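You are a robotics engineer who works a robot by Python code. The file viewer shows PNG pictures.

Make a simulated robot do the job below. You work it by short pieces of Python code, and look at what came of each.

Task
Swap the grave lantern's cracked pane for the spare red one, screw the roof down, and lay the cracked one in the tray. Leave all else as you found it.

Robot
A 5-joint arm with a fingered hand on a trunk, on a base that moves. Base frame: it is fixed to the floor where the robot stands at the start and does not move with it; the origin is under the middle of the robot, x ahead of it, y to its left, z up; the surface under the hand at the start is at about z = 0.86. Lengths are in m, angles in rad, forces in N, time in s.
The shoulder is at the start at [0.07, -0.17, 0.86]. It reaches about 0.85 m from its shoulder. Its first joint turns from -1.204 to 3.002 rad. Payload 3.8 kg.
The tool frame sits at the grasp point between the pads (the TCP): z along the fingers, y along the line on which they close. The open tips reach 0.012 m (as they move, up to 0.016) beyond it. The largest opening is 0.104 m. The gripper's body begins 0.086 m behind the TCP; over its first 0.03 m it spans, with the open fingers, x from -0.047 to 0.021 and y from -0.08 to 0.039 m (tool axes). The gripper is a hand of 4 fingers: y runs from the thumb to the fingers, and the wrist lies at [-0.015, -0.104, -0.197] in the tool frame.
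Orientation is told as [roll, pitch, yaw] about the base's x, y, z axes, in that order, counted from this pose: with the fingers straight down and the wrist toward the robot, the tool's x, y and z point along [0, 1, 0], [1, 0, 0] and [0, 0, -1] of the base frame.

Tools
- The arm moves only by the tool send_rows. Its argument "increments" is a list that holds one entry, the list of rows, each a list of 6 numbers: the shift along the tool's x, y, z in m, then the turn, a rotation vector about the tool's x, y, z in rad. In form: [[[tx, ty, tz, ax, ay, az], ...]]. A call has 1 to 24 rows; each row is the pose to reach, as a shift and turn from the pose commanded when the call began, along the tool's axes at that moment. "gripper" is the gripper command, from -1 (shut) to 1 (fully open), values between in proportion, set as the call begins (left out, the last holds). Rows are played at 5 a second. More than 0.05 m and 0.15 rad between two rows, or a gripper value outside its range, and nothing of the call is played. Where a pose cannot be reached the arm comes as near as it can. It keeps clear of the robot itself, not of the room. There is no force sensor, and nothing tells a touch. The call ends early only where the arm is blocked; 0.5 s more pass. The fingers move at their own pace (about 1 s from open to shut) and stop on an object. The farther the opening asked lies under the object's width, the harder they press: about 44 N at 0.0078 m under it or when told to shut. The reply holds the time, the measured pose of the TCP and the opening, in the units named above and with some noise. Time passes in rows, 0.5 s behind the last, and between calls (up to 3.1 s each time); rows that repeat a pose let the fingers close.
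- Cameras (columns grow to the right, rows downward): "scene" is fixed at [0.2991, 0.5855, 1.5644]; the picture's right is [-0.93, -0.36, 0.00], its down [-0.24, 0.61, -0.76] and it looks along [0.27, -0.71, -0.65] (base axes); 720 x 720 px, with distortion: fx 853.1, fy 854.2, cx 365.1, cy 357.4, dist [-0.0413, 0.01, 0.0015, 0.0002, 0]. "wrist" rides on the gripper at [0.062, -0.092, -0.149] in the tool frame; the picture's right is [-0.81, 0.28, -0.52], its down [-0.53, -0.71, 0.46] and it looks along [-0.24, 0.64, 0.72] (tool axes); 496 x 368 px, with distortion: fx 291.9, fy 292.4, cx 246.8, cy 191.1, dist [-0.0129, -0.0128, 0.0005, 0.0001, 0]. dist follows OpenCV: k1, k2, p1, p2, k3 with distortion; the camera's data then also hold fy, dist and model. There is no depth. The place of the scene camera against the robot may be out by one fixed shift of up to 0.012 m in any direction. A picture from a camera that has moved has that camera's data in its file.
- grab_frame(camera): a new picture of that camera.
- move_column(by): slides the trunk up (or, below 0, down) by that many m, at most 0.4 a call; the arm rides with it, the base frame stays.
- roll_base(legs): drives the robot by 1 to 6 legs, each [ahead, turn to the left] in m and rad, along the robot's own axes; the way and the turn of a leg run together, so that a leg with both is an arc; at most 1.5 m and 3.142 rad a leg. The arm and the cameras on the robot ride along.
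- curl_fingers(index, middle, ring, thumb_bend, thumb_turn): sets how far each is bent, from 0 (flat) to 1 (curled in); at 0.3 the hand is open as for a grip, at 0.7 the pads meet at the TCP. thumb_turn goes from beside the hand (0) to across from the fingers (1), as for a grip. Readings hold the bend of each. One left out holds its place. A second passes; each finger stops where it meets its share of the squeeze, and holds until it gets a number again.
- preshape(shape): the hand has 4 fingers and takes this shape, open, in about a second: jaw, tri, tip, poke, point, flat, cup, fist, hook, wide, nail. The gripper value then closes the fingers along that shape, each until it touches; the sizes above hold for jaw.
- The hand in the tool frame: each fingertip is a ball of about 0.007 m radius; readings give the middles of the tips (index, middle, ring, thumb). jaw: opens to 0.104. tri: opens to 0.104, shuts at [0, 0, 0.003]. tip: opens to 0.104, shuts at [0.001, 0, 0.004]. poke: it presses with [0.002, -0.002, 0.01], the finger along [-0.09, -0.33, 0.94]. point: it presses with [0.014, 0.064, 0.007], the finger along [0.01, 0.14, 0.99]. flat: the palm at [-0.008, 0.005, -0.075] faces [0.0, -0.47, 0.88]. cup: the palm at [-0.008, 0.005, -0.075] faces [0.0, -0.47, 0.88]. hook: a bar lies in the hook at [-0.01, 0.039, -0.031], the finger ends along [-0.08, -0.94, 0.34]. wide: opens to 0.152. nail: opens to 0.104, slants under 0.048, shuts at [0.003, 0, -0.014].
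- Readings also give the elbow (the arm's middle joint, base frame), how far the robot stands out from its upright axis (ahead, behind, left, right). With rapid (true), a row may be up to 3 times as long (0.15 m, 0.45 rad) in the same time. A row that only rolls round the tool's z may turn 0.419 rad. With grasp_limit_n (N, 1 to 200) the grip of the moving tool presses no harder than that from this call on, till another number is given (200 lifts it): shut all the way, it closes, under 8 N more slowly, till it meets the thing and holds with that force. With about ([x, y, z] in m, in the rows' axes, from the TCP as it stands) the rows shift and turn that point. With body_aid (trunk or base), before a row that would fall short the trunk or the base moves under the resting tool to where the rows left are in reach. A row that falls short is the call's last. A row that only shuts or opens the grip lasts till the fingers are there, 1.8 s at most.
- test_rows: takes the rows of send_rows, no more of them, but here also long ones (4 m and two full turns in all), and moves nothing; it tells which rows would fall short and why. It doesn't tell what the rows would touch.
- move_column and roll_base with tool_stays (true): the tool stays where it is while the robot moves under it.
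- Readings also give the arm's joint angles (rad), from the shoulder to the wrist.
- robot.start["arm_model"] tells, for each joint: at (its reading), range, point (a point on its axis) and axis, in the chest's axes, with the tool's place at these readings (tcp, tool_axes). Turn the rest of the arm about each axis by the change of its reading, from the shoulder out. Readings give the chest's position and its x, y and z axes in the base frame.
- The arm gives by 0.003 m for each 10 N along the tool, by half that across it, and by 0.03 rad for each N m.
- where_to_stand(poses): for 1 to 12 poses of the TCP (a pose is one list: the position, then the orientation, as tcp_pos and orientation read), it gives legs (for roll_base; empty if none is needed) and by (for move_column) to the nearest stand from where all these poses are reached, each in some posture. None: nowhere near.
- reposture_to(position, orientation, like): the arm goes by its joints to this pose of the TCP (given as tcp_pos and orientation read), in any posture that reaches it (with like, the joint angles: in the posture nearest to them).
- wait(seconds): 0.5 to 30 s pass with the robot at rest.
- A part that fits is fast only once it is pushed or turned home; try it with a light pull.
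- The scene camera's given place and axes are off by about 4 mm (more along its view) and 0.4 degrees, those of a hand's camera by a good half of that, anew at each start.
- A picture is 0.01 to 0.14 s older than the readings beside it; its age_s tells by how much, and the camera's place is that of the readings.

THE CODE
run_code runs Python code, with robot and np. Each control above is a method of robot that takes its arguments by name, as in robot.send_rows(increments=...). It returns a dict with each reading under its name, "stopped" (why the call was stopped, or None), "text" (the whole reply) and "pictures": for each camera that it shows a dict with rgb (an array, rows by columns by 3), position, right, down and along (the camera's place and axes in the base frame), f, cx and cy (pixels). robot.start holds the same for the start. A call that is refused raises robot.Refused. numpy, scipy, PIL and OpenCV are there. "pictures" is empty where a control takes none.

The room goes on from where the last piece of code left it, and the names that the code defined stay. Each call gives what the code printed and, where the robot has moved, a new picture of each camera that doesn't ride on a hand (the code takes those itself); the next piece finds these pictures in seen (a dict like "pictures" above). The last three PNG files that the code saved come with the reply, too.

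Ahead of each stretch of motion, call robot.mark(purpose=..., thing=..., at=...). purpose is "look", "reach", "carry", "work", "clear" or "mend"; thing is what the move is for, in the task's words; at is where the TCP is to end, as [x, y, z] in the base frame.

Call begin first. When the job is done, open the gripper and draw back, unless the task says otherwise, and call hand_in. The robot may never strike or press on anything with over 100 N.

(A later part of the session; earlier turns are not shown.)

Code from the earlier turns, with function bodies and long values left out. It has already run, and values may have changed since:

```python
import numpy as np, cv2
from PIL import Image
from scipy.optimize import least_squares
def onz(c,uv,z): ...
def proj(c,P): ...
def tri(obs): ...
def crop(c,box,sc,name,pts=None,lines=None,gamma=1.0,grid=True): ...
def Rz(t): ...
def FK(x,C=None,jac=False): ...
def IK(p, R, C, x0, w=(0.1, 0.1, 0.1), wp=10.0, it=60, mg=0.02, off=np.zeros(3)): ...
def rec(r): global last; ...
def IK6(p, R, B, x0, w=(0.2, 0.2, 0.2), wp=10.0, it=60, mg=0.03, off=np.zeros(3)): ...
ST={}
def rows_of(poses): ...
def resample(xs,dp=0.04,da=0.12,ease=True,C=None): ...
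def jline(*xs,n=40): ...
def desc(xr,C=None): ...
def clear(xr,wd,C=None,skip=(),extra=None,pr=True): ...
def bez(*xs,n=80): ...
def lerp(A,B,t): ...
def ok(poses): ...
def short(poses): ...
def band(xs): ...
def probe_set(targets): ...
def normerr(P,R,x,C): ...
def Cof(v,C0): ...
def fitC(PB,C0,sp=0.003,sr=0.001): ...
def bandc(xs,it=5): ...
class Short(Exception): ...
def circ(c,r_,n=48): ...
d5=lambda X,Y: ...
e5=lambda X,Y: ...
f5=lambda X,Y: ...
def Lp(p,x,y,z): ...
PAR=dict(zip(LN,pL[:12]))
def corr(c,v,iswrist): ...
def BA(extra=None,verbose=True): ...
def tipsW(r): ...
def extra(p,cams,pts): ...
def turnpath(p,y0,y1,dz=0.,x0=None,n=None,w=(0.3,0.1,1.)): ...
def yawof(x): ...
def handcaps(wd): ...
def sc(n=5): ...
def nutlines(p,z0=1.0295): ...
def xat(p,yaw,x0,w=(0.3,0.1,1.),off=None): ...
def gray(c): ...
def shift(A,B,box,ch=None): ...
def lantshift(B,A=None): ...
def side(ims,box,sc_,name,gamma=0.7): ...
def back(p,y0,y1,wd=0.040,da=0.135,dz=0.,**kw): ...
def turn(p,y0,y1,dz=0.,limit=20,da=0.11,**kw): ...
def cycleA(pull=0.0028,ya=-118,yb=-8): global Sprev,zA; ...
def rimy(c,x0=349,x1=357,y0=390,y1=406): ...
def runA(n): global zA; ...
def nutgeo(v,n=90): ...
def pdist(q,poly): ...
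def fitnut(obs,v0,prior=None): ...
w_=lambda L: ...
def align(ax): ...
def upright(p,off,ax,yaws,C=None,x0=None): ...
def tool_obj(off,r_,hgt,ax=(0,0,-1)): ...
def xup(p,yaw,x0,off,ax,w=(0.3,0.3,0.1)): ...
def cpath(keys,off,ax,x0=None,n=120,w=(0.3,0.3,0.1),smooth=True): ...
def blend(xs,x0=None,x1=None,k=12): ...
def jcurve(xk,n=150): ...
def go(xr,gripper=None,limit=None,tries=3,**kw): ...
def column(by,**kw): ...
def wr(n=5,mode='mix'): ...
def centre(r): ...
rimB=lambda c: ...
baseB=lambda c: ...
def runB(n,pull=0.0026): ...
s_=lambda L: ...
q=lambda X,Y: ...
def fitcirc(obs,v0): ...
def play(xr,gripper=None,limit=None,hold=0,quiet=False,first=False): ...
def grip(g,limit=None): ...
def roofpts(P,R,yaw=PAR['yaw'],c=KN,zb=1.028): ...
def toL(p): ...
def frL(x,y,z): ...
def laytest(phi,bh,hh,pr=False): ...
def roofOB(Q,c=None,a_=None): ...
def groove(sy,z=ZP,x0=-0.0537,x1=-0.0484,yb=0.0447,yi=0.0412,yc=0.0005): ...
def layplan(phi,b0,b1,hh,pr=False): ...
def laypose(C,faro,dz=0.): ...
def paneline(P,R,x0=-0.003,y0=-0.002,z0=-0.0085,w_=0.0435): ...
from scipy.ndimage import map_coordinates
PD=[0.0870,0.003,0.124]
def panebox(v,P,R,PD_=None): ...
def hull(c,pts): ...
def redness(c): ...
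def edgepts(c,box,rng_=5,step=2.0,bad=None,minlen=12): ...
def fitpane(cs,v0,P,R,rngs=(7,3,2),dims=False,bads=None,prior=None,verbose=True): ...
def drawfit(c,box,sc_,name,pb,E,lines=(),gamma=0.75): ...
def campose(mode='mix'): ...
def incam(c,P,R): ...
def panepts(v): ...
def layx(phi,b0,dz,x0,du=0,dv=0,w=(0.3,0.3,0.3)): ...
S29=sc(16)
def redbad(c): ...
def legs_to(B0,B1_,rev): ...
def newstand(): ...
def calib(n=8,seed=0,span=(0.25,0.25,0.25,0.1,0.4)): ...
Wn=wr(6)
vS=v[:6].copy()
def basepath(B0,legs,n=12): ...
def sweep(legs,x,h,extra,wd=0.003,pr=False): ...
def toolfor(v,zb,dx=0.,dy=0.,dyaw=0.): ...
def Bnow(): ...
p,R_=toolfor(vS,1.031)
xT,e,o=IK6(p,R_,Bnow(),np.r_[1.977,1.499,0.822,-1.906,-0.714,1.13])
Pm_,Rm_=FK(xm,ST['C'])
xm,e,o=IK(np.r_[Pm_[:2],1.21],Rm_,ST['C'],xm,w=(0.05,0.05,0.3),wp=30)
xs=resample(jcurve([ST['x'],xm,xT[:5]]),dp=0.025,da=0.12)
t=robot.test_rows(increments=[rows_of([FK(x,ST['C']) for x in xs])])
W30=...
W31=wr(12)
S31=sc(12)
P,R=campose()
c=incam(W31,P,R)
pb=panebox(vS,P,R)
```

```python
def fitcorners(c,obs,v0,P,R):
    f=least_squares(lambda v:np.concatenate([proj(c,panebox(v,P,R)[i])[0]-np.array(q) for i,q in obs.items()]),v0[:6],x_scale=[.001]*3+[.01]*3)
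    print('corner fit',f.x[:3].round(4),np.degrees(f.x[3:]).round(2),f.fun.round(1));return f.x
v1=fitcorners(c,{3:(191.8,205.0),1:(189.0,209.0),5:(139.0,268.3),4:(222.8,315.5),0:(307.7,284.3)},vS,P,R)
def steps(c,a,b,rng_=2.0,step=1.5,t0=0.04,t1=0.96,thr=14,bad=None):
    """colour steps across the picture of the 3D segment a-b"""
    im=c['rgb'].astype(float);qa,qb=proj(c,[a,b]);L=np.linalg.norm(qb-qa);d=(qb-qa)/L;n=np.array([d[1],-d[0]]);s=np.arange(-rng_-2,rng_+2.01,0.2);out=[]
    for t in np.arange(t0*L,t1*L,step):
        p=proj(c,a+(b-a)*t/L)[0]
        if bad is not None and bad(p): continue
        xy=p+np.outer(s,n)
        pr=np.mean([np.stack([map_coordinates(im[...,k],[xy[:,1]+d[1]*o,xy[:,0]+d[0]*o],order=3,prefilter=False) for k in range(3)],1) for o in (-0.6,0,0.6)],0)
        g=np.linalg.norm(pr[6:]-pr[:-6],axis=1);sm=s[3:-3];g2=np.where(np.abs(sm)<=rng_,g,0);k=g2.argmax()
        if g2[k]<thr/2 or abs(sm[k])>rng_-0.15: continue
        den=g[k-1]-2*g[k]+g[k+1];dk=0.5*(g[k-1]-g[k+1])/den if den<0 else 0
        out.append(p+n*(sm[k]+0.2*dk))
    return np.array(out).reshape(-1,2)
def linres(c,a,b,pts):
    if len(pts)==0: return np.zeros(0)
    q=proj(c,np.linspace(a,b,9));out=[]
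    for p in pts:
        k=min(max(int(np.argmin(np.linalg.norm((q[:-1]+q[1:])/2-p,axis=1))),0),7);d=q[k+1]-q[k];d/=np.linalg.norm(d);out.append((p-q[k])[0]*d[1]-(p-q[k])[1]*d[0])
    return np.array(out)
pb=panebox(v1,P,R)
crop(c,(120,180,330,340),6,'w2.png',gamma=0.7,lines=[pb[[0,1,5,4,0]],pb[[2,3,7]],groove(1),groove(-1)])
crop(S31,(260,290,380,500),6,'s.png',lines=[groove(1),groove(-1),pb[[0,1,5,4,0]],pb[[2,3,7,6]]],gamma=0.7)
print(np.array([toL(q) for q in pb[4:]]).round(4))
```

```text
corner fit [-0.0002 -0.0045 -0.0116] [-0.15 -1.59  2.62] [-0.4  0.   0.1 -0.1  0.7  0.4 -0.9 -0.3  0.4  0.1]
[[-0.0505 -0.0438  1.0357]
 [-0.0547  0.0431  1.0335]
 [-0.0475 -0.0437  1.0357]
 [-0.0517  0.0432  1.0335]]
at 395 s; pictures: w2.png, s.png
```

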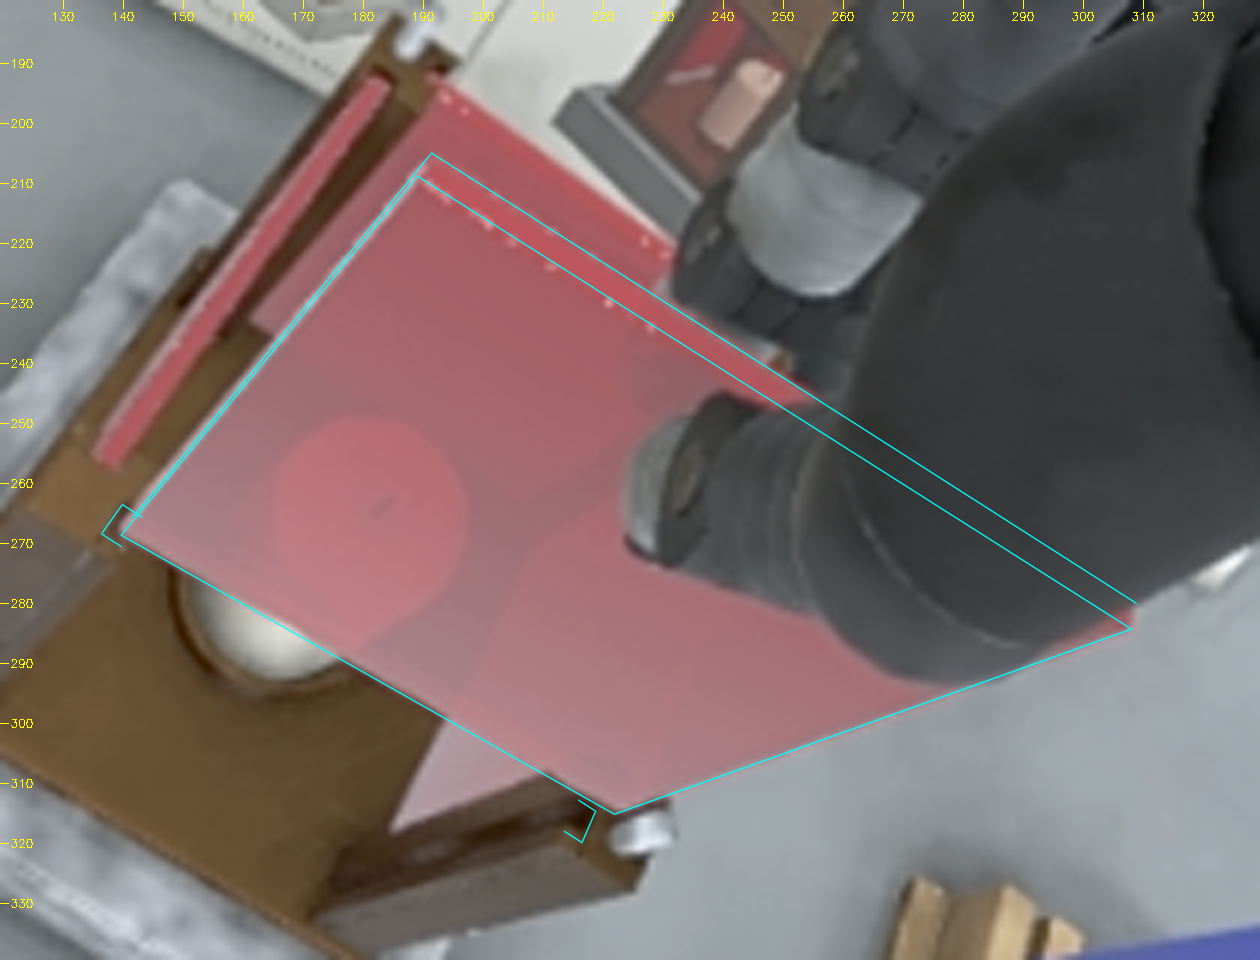

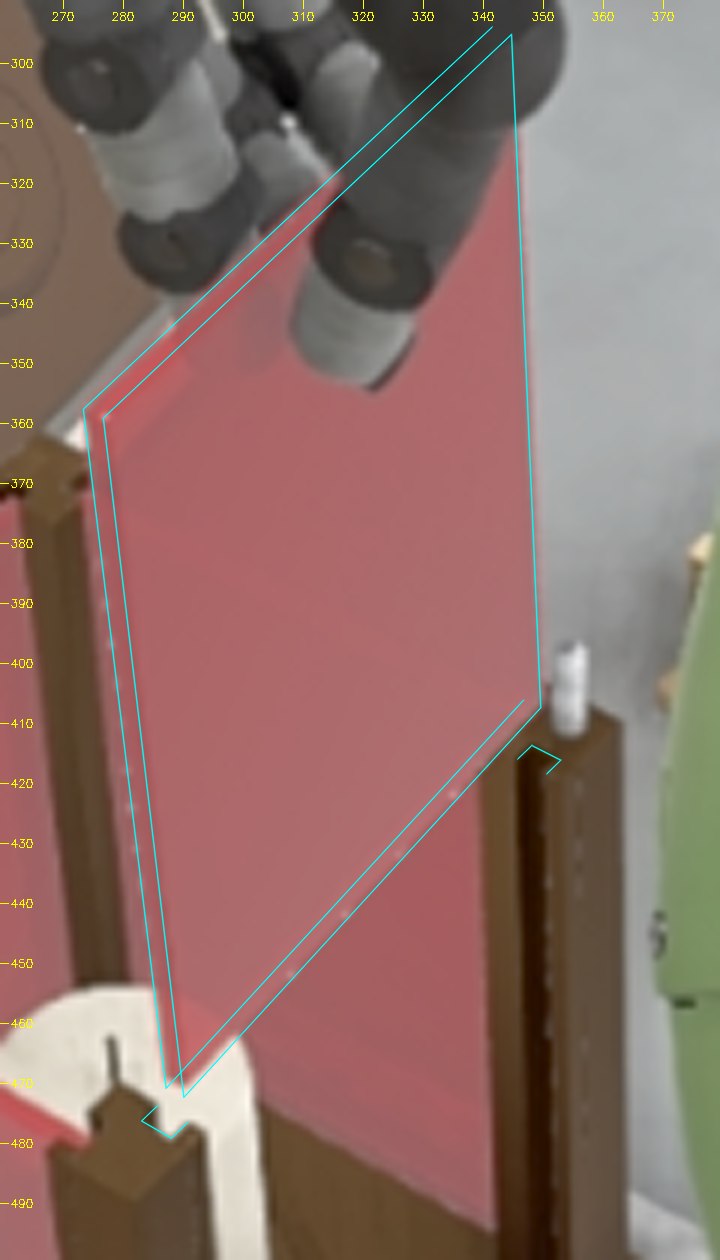

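```python
def refine(cw,cs,v0,P,R,segW,segS,rng_=1.8,dS=True):
    v=np.r_[v0[:6],0,0]
    for it in range(2):
        pb=panebox(v,P,R)
        EW=[(i,j,steps(cw,pb[i],pb[j],rng_,t0=a,t1=b)) for i,j,a,b in segW];ES=[(i,j,steps(cs,pb[i],pb[j],rng_,t0=a,t1=b)) for i,j,a,b in segS]
        def rs(v):
            pb=panebox(v,P,R)
            return np.concatenate([linres(cw,pb[i],pb[j],q) for i,j,q in EW]+[linres(cs,pb[i],pb[j],q+v[6:8]) for i,j,q in ES]+[v[6:8]*0.5])
        f=least_squares(rs,v,x_scale=[.001]*3+[.01]*3+[1,1],loss='cauchy',f_scale=0.3);v=f.x
    pb=panebox(v,P,R)
    print('v',v[:3].round(4),np.degrees(v[3:6]).round(2),'scene shift',v[6:].round(2))
    print('W',[(i,j,len(q),np.median(linres(cw,pb[i],pb[j],q)).round(2)) for i,j,q in EW if len(q)]);print('S',[(i,j,len(q),np.median(linres(cs,pb[i],pb[j],q+v[6:8])).round(2)) for i,j,q in ES if len(q)])
    L_=np.array([toL(q) for q in pb]);print('lower corners',((L_[4]+L_[6])/2).round(4),((L_[5]+L_[7])/2).round(4),'upper',((L_[0]+L_[2])/2).round(4),((L_[1]+L_[3])/2).round(4))
    return v,EW,ES
segW=[(5,4,0.04,0.62),(4,0,0.12,0.6),(5,1,0.05,0.45),(2,3,0.42,0.62)]
segS=[(4,0,0.08,0.82),(5,4,0.03,0.14),(7,3,0.02,0.97),(3,2,0.05,0.55)]
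v2,EW,ES=refine(c,S31,v1,P,R,segW,segS)
v2b,_,_=refine(c,S31,v1,P,R,segW,[])
pb=panebox(v2,P,R)
drawfit(c,(120,180,330,340),5,'w.png',pb,[(0,0,q) for e in EW for q in e[2]],lines=[groove(1),groove(-1)])
drawfit(S31,(260,290,380,500),5,'s.png',pb,[(0,0,q) for e in ES for q in e[2]],lines=[groove(1),groove(-1)])
```

```text
v [-0.0012 -0.0025 -0.0087] [ 0.36 -0.54  4.96] scene shift [-0.42  0.58]
W [(5, 4, 35, np.float64(-0.13)), (4, 0, 27, np.float64(0.01)), (5, 1, 21, np.float64(-0.09)), (2, 3, 16, np.float64(0.11))]
S [(4, 0, 56, np.float64(-0.06)), (5, 4, 7, np.float64(-0.37)), (7, 3, 61, np.float64(0.09)), (3, 2, 32, np.float64(0.17))]
lower corners [-0.05   -0.0424  1.0321] [-0.0507  0.0446  1.0314] upper [-0.0491 -0.0415  1.1561] [-0.0497  0.0455  1.1554]
v [ 0.0016 -0.0064 -0.0149] [-0.67 -1.79  2.49] scene shift [0. 0.]
W [(5, 4, 35, np.float64(-0.02)), (4, 0, 29, np.float64(-0.01)), (5, 1, 21, np.float64(0.01)), (2, 3, 16, np.float64(0.02))]
S []
lower corners [-0.0498 -0.0425  1.0392] [-0.0541  0.0444  1.0367] upper [-0.0513 -0.039   1.1632] [-0.0557  0.0479  1.1607]
at 395 s; pictures: w.png, s.png
```

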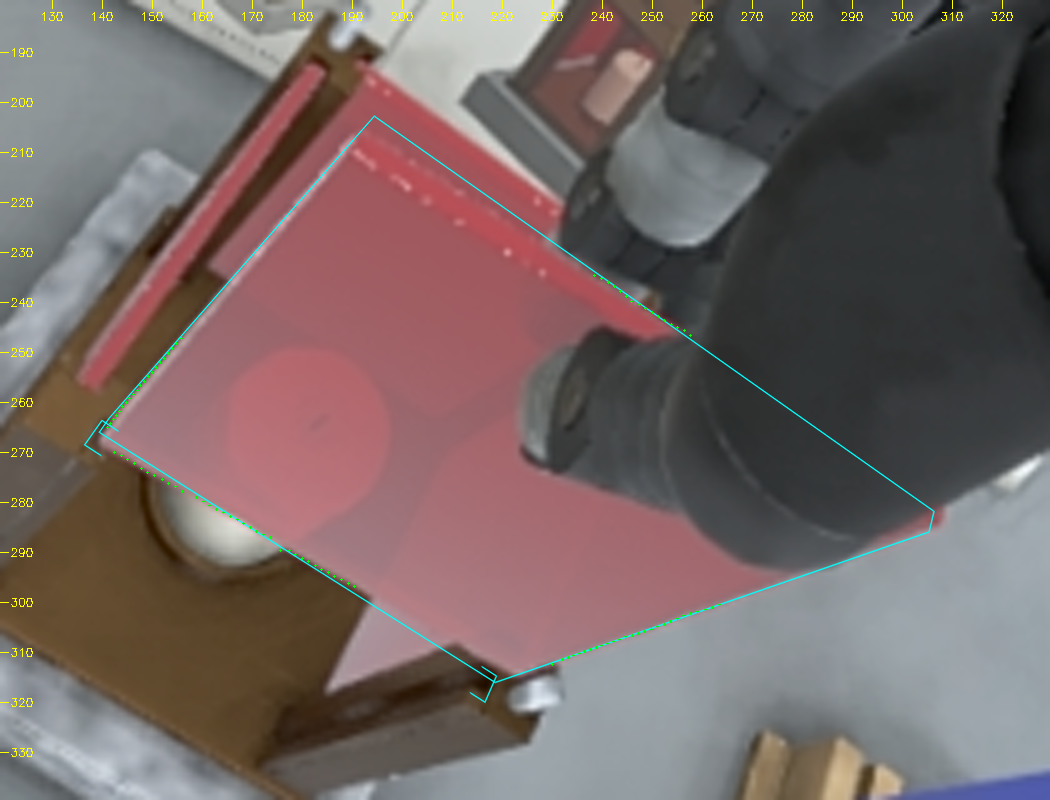

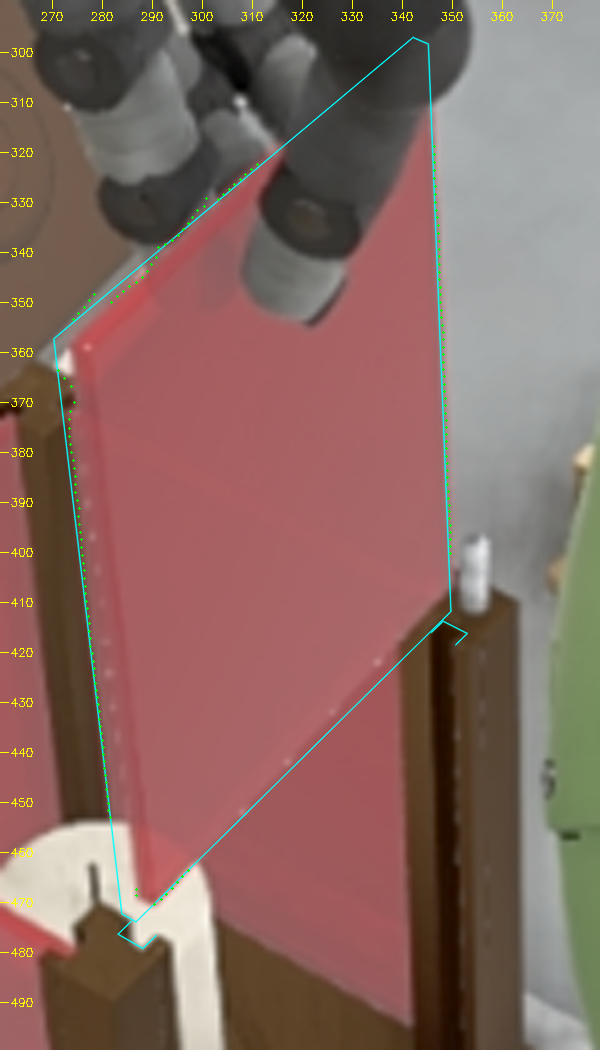

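```python
pb=panebox(v1,P,R);print(proj(S31,pb).round(1))
crop(S31,(264,345,294,375),24,'a.png',gamma=0.8)
crop(S31,(268,458,304,494),22,'b.png',gamma=0.8)
crop(S31,(334,392,370,428),22,'c.png',gamma=0.6)
```

```text
[[344.8 295.2]
 [276.7 359.2]
 [341.6 294. ]
 [273.4 357.7]
 [349.6 407.5]
 [290.1 472.4]
 [346.8 406.2]
 [287.2 470.9]]
at 395 s; pictures: a.png, b.png, c.png
```

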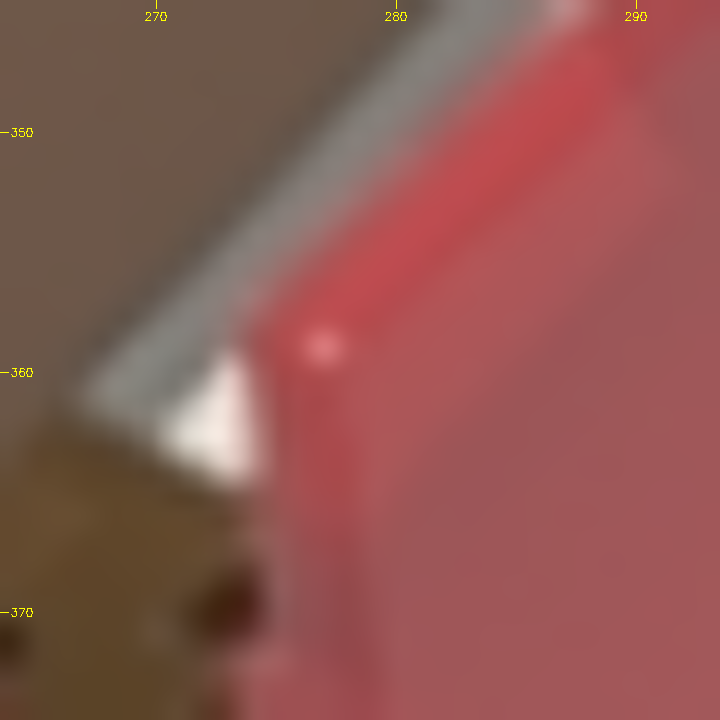

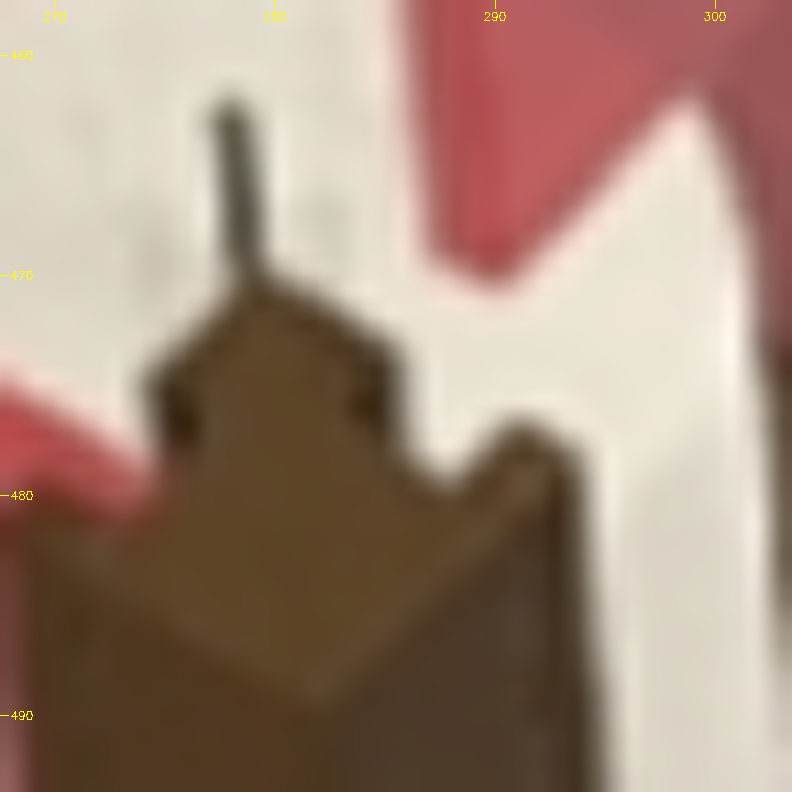

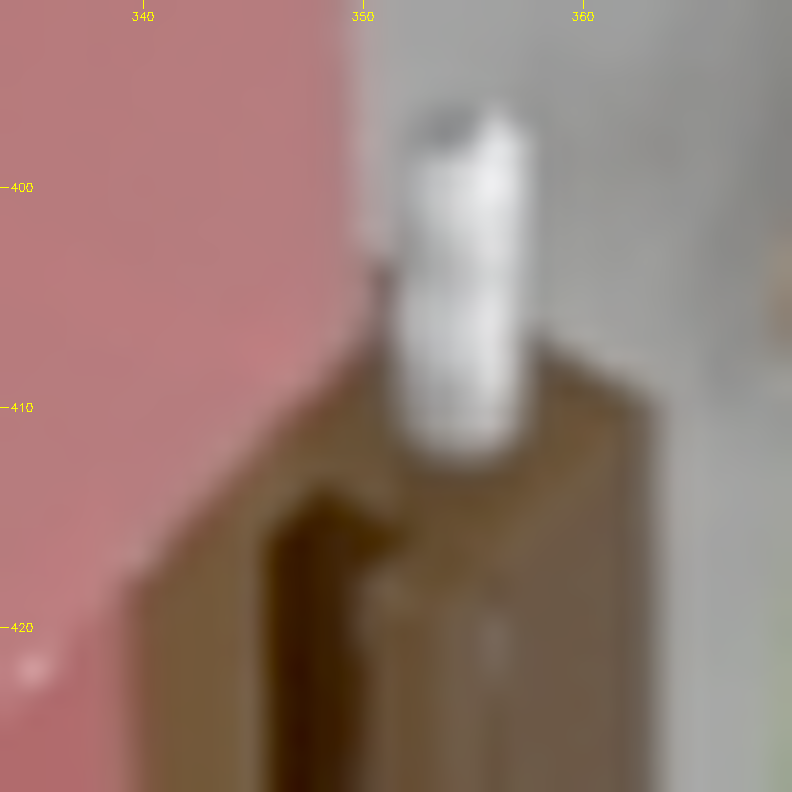

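```python
oW={3:(191.8,205.0),1:(189.0,209.0),5:(139.0,268.3),4:(222.8,315.5),0:(307.7,284.3)}
oS={3:(273.4,357.4),1:(276.8,359.0),7:(287.0,469.6),5:(290.2,471.1),4:(350.1,406.4)}
def fit2(cw,cs,oW,oS,v0,P,R,dims=False):
    def rs(v):
        pb=panebox(v,P,R,[v[6],PD[1],v[7]]);s=300 if dims else 1e5
        return np.concatenate([proj(cw,pb[i])[0]-q for i,q in oW.items()]+[proj(cs,pb[i])[0]-q for i,q in oS.items()]+[[(v[6]-PD[0])*s,(v[7]-PD[2])*s]])
    f=least_squares(rs,np.r_[v0[:6],PD[0],PD[2]],x_scale=[.001]*3+[.01]*3+[.001]*2);v=f.x
    print('v',v[:3].round(4),np.degrees(v[3:6]).round(2),v[6:].round(4),f.fun.round(1))
    L_=np.array([toL(q) for q in panebox(v,P,R,[v[6],PD[1],v[7]])]);print('lower',((L_[4]+L_[6])/2).round(4),((L_[5]+L_[7])/2).round(4),'upper',((L_[0]+L_[2])/2).round(4),((L_[1]+L_[3])/2).round(4))
    return v
v3=fit2(c,S31,oW,oS,v1,P,R);v3d=fit2(c,S31,oW,oS,v1,P,R,True)
for i in (4,5,1,3):
    q,e=tri([(c,oW[i]),(S31,oS[i])]);print(i,toL(q).round(4),np.round(e,1).ravel())
for nm,a,b in [('+y inner',(140.8,263.2),(283.2,476.3)),('+y outer',(136.8,268.8),(288.1,479.7)),('-y inner',(219.2,313.5),(348.2,413.5)),('-y outer',(216.5,320.5),(352.9,416.0))]:
    q,e=tri([(c,a),(S31,b)]);print(nm,toL(q).round(4),np.round(e,1).ravel(),'on z',toL(onz(c,a,1.0265)).round(4),toL(onz(S31,b,1.0265)).round(4))
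print(lantshift(S31,S29))
```

```text
v [ 0.     -0.0049 -0.0123] [-0.35 -1.78  2.76] [0.087 0.124] [-0.5 -0.2 -0.  -0.3  1.1  0.2 -0.3 -0.2  0.9  0.4  0.1 -0.   0.  -0.1  0.2  0.6 -0.1  0.6 -0.3  0.3 -0.  -0. ]
lower [-0.0491 -0.0439  1.0366] [-0.0531  0.0429  1.0341] upper [-0.05   -0.0404  1.1605] [-0.0539  0.0465  1.158 ]
v [-0.0003 -0.0045 -0.0115] [ 0.16 -1.33  2.57] [0.0871 0.1217] [-0.3 -0.   0.2 -0.2  0.4  0.  -0.5 -0.2  0.3  0.2  0.   0.2 -0.1  0.   0.3  0.1  0.   0.1 -0.2 -0.1  0.  -0.7]
lower [-0.0497 -0.0433  1.0378] [-0.054   0.0437  1.036 ] upper [-0.0494 -0.0407  1.1594] [-0.0536  0.0463  1.1576]
4 [-0.0506 -0.0444  1.0366] [-0. -0.  0.  0.]
5 [-0.0558  0.0439  1.0365] [ 0. -0.  0.  0.]
1 [-0.0553  0.0463  1.1577] [ 0.  -0.1  0.1  0.1]
3 [-0.052   0.0462  1.1576] [ 0. -0.  0.  0.]
+y inner [-0.0476  0.0446  1.0256] [-0.1  0.3 -0.3 -0.1] on z [-0.0477  0.0447  1.0265] [-0.0484  0.0451  1.0265]
+y outer [-0.0532  0.0447  1.0251] [ 0. -0.  0.  0.] on z [-0.0538  0.0448  1.0265] [-0.0541  0.0456  1.0265]
-y inner [-0.0476 -0.0444  1.0263] [ 0.   0.6 -0.6 -0.1] on z [-0.0472 -0.0441  1.0265] [-0.0483 -0.0445  1.0265]
-y outer [-0.0541 -0.0441  1.027 ] [-0.  -0.3  0.3  0. ] on z [-0.0541 -0.0444  1.0265] [-0.0535 -0.0444  1.0265]
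{'left': (array([ 0.01, -0.06]), 0.996), 'front': (array([-0.01, -0.06]), 0.999), 'crack': (array([-0.06, -0.07]), 0.999), 'nutB': (array([-0.04, -0.01]), 0.996)}
at 395 s; pictures: none, as the robot has not moved
```

```python
PD=[0.087,0.003,0.1225]
def retarget(v,P,R,zb,dx=0.0001,dy=-0.0002,dyaw=0.):
    """commanded pose that takes the measured pane (v on P,R) to the slot"""
    pT,RT=toolfor(v,zb,dx,dy,dyaw);dR=RT@R.T
    return pT+dR@(ST['P']-P),dR@ST['R']
vN=np.r_[-0.0002,-0.0046,-0.0117,np.radians([-0.05,-1.45,2.5])]
L_=np.array([toL(q) for q in panebox(vN,P,R)]);print('lower',((L_[4]+L_[6])/2).round(4),((L_[5]+L_[7])/2).round(4),'upper',((L_[0]+L_[2])/2).round(4),((L_[1]+L_[3])/2).round(4))
pc,Rc=retarget(vN,P,R,1.031)
xT,e,o=IK6(pc,Rc,Bnow(),np.r_[ST['x'],ST['C'][0][2]]);print(pc,ST['P'],xT,ST['x'],ST['C'][0][2],e,o)
xs=jline(ST['x'],xT[:5],n=5)
for x in xs:
    Pq,Rq=FK(x,ST['C']);L_=np.array([toL(q) for q in panebox(vN,Pq+P-ST['P'],Rq@ST['R'].T@R)]);print(((L_[4]+L_[6])/2).round(4),((L_[5]+L_[7])/2).round(4))
```

```text
lower [-0.0493 -0.0434  1.0373] [-0.0536  0.0434  1.0352] upper [-0.0494 -0.0406  1.1597] [-0.0538  0.0463  1.1577]
[0.5267 0.1258 1.1415] [0.5267 0.1285 1.1467] [ 2.0157  1.4811  0.7427 -1.8674 -0.7498  1.136 ] [ 2.0208  1.4749  0.7458 -1.8805 -0.8002] 1.139824864127757 6.004449063730082e-16 [0. 0. 0.]
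[-0.0493 -0.0434  1.0373] [-0.0536  0.0434  1.0352]
[-0.0497 -0.0434  1.0366] [-0.053   0.0435  1.0351]
[-0.0501 -0.0433  1.036 ] [-0.0523  0.0436  1.035 ]
[-0.0505 -0.0433  1.0354] [-0.0516  0.0437  1.0349]
[-0.0509 -0.0432  1.0348] [-0.0509  0.0438  1.0348]
at 395 s; pictures: none, as the robot has not moved
```

```python
robot.mark(purpose='carry',thing='spare red pane',at=[float(a) for a in (pc-[0,0,0.001]).round(4)])
play([(ST['x']+xT[:5])/2,xT[:5]])
column(xT[5]-0.001-ST['C'][0][2])
W32=wr(12);S32=sc(12);P,R=campose();c=incam(W32,P,R);pb=panebox(vN,P,R)
print(proj(c,pb).round(1),proj(S32,pb).round(1))
def duo(cw,cs,name,lines=None):
    o=[]
    for cc,box in [(cw,(125,250,161,286)),(cw,(200,298,236,334)),(cs,(270,460,306,496)),(cs,(334,394,370,430))]:
        crop(cc,box,16,'t.png',gamma=0.65,lines=lines);o.append(np.array(Image.open('t.png')))
    import os;os.remove('t.png');Image.fromarray(np.vstack([np.hstack(o[:2]),np.hstack(o[2:])])).save(name)
duo(c,S32,'a.png');duo(c,S32,'b.png',lines=[groove(1),groove(-1),pb[[0,1,5,4,0]],pb[[4,6,7,5]]])
```

```text
t 396.1 tcp [0.5256 0.1256 1.144 ] err [-1.1 -0.2 -1.3] [0.2 0.1 0.1] aim [-0. -0. -0.] w 0.0 h 1.1402
t 396.8 column -0.00481443328082487 tcp [0.5265 0.1252 1.1398] aim moved [-0.0001 -0.0007 -0.0061] h 1.1344 C 1.1350104308469322 None [-0.587, 0.353]
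[[308.2 284.3]
 [189.2 208.9]
 [309.  280. ]
 [191.5 205. ]
 [222.3 315. ]
 [139.6 268.4]
 [223.5 311.9]
 [141.5 265.4]] [[348.8 302. ]
 [277.2 361.3]
 [345.8 300.7]
 [274.  359.7]
 [351.4 413.4]
 [288.1 474.4]
 [348.6 412. ]
 [285.3 472.8]]
at 397 s; pictures: scene, a.png, b.png
```

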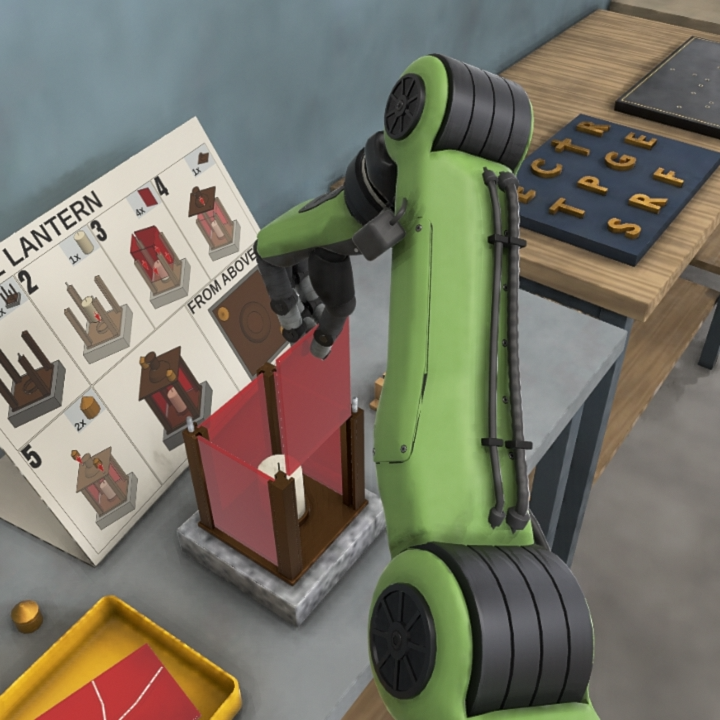

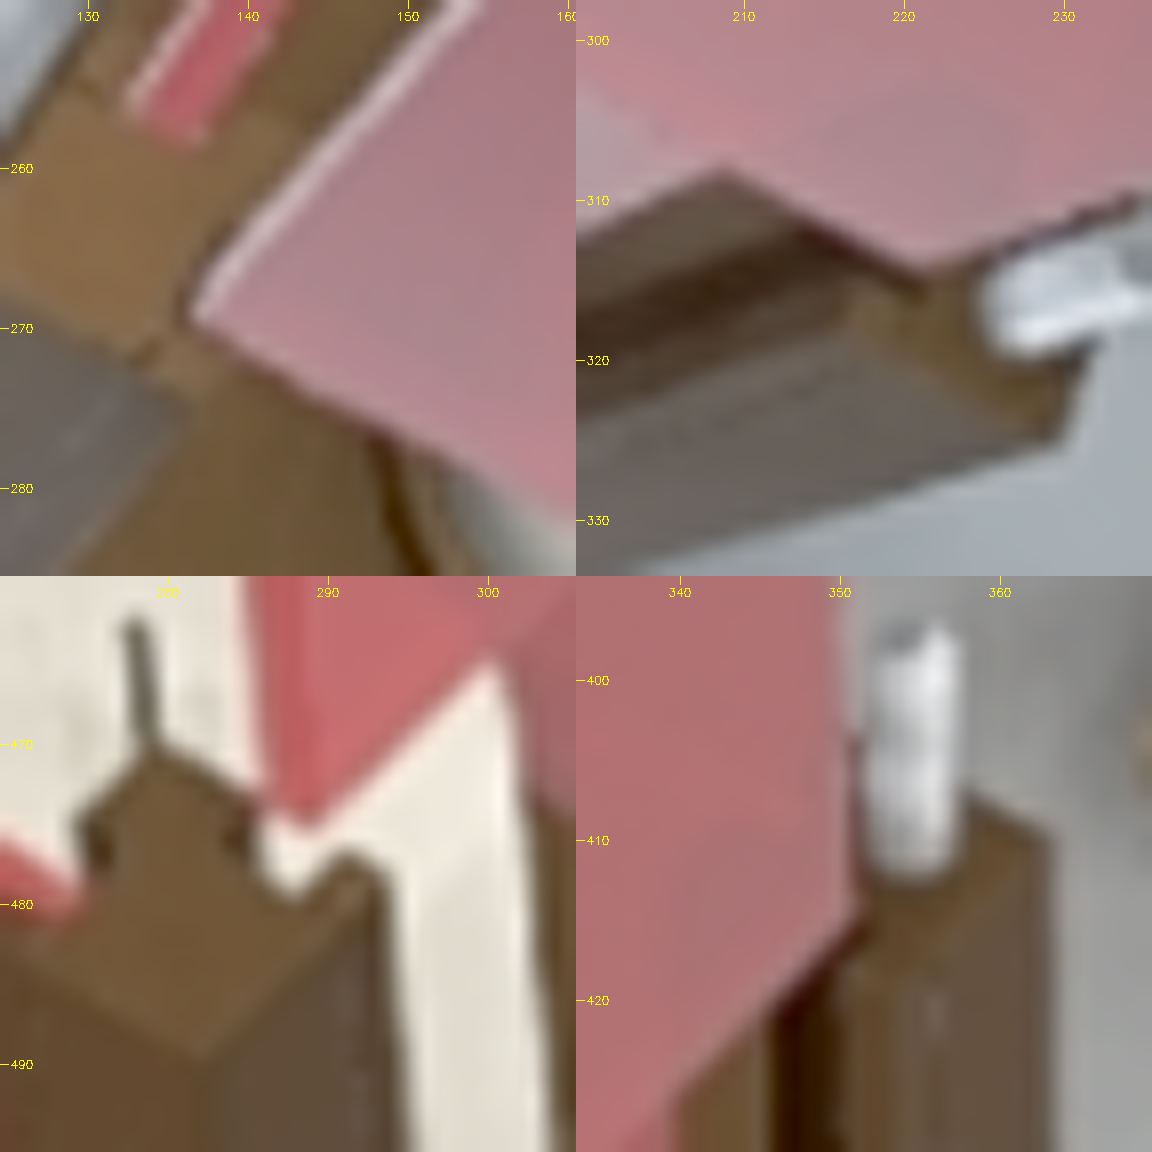

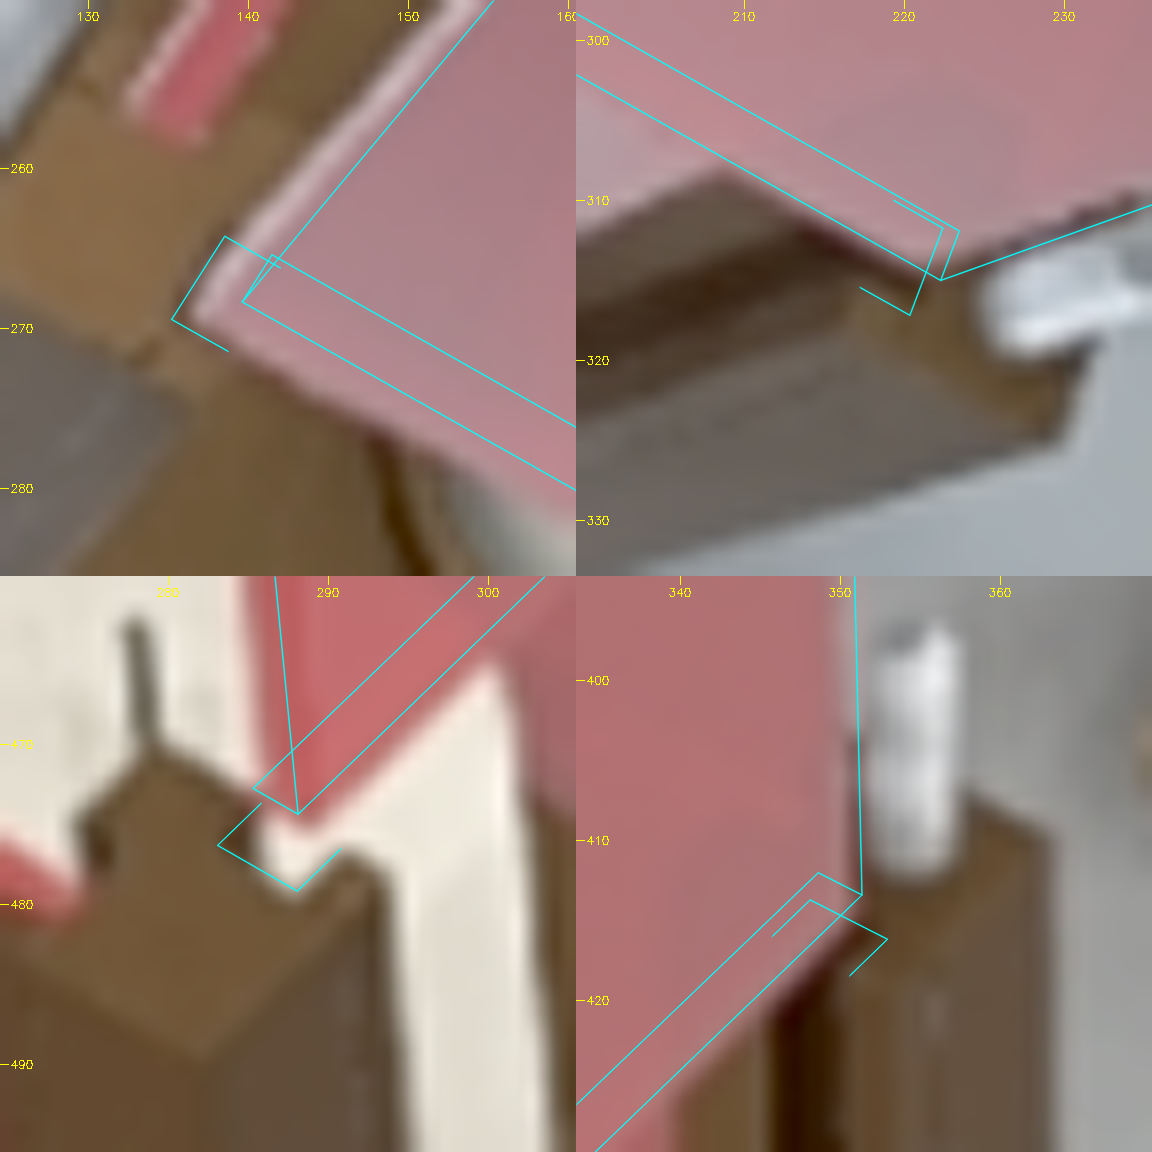

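```python
def rect(cc,x0,y0,half=0.014,z=1.0265,n=560,gamma=0.6):
    """view from above in the lantern frame: up = +x, left = +y"""
    g=np.linspace(half,-half,n);X,Y=np.meshgrid(x0+g,y0+g,indexing='ij')
    Wp=np.c_[X.ravel(),Y.ravel(),np.zeros(X.size)]@Rz(PAR['yaw']).T+[PAR['cx'],PAR['cy'],z]
    q=proj(cc,Wp).reshape(n,n,2).astype(np.float32);im=cv2.remap((255*(cc['rgb']/255.)**gamma).astype(np.uint8),q[...,0],q[...,1],cv2.INTER_CUBIC).copy()
    f=lambda a,a0:int(round((half-(a-a0))/(2*half)*(n-1)))
    for k in range(int(np.ceil((x0-half)*500)),int((x0+half)*500)+1):
        Yp=f(k/500,x0);cv2.line(im,(0,Yp),(8,Yp),(255,255,0),1);cv2.putText(im,str(2*k),(10,Yp+4),0,0.38,(255,255,0),1)
    for k in range(int(np.ceil((y0-half)*500)),int((y0+half)*500)+1):
        Xp=f(k/500,y0);cv2.line(im,(Xp,0),(Xp,8),(255,255,0),1);cv2.putText(im,str(2*k),(Xp-12,20),0,0.38,(255,255,0),1)
    return im,f
def quad(cw,cs,name,z=1.0265):
    rows=[]
    for cc in (cw,cs):
        o=[]
        for sy in (1,-1):
            im,f=rect(cc,-0.051,sy*0.045,z=z);gq=[toL(q) for q in groove(sy)]
            for q in gq: cv2.circle(im,(f(q[1],sy*0.045),f(q[0],-0.051)),3,(0,255,255),-1)
            o.append(im)
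        rows.append(np.hstack(o))
    Image.fromarray(np.vstack(rows)).save(name)
quad(c,S32,'a.png');quad(incam(W31,*LOGP31) if 'LOGP31' in globals() else W31,S31,'b.png')
for i,a,b in [(5,(136.3,269.3),(288.7,475.5)),(4,(221.3,314.7),(351.2,415.0))]:
    q,e=tri([(c,a),(S32,b)]);print(i,toL(q).round(4),np.round(e,1).ravel())
print(toL(c['position']),toL(S32['position']))
```

```text
5 [-0.0545  0.0447  1.0311] [ 0.  -0.2  0.2  0.1]
4 [-0.0516 -0.0442  1.0268] [ 0.   0.2 -0.2 -0. ]
[-0.1417  0.0547  1.2917] [-0.3775  0.3817  1.5563]
at 397 s; pictures: a.png, b.png
```

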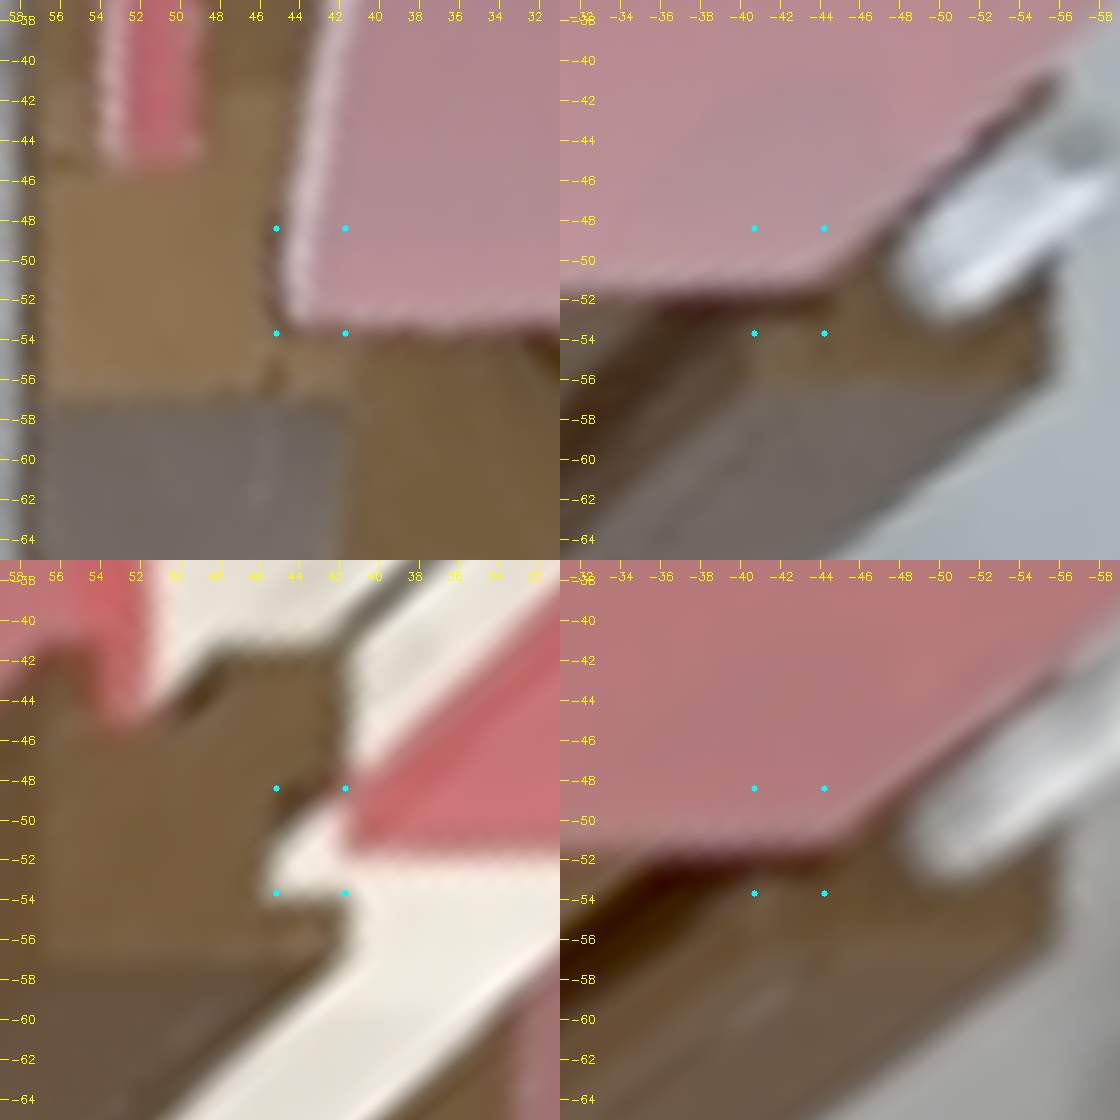

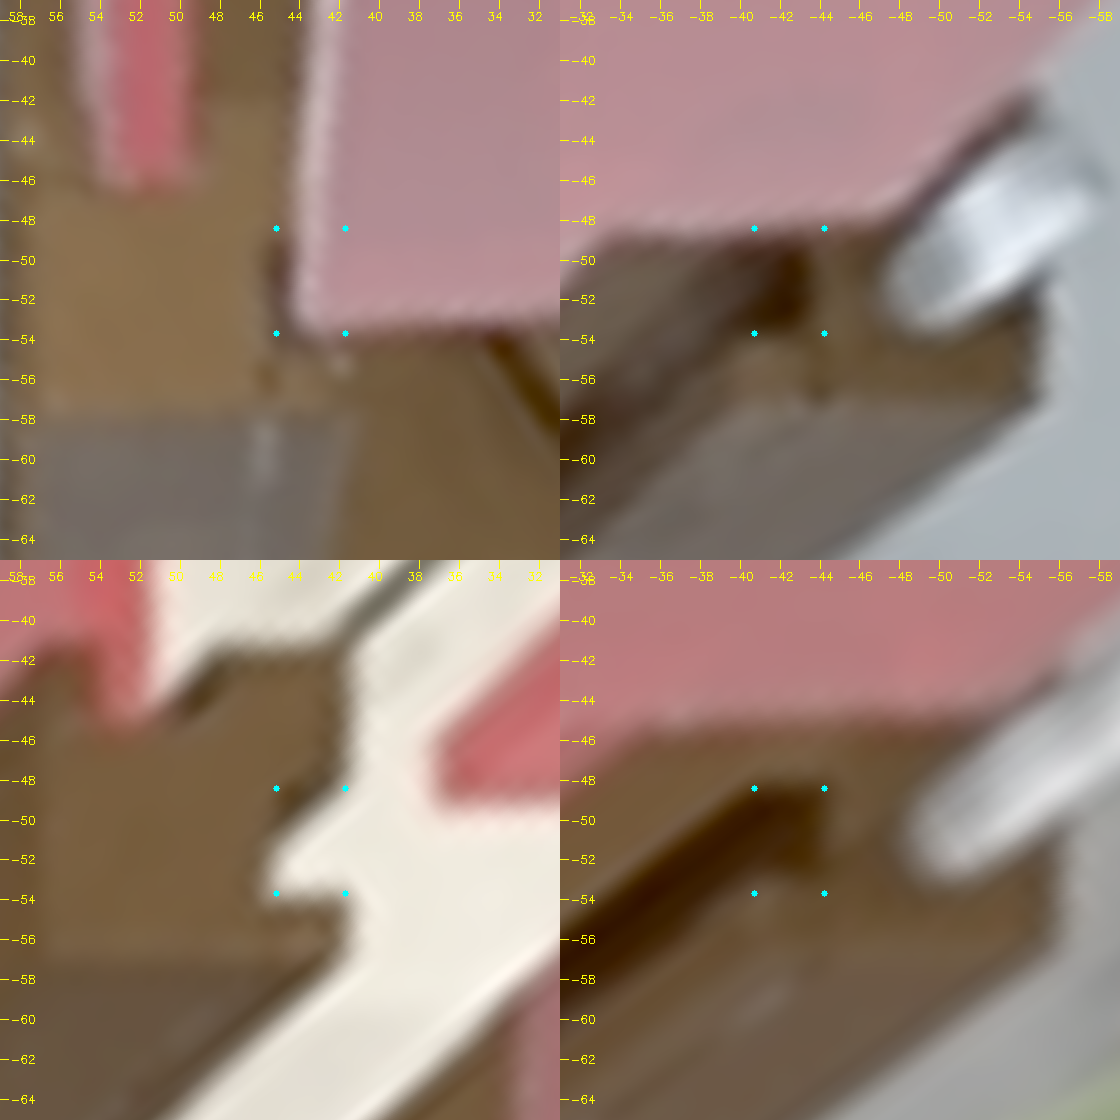

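```python
o=[]
for cc,box in [(c,(172,190,208,226)),(c,(284,266,320,302)),(S32,(260,344,296,380)),(S32,(326,296,362,332))]:
    crop(cc,box,16,'t.png',gamma=0.8);o.append(np.array(Image.open('t.png')))
import os;os.remove('t.png');Image.fromarray(np.vstack([np.hstack(o[:2]),np.hstack(o[2:])])).save('a.png')
side([W31,W32],(125,180,325,335),4,'w.png',gamma=0.8)
print(last['text'])
```

```text
time_s: 396.8
tcp_pos: [0.5265, 0.1252, 1.1398]
orientation: [0.027, 0.002, -0.206]
gripper_width: 0.0
shape: jaw
bend: [0.7, 0.71, 0.71, 0.68, 1.0]
fingertips: [[0.0073, 0.0031, 0.0035], [-0.0115, 0.0036, 0.0035], [-0.0268, 0.0042, -0.0004], [0.0001, -0.0109, 0.0026]]
joint angles: [2.019, 1.484, 0.0, 0.74, 0.0, -1.868, -0.752]
elbow: [0.3293, 0.3427, 1.1727]
trunk travel left (down, up): [-0.587, 0.353]
robot x, y, heading: [-0.0301, 0.7071, 0.619]
stands out: [0.272, 0.272, 0.309, 0.857]
chest position: [-0.0299, 0.7104, 1.1344]
chest axes: [[0.8145, 0.5802, -0.0001], [-0.5802, 0.8145, 0.0008], [0.0005, -0.0006, 1.0]]
at 397 s; pictures: a.png, w.png
```

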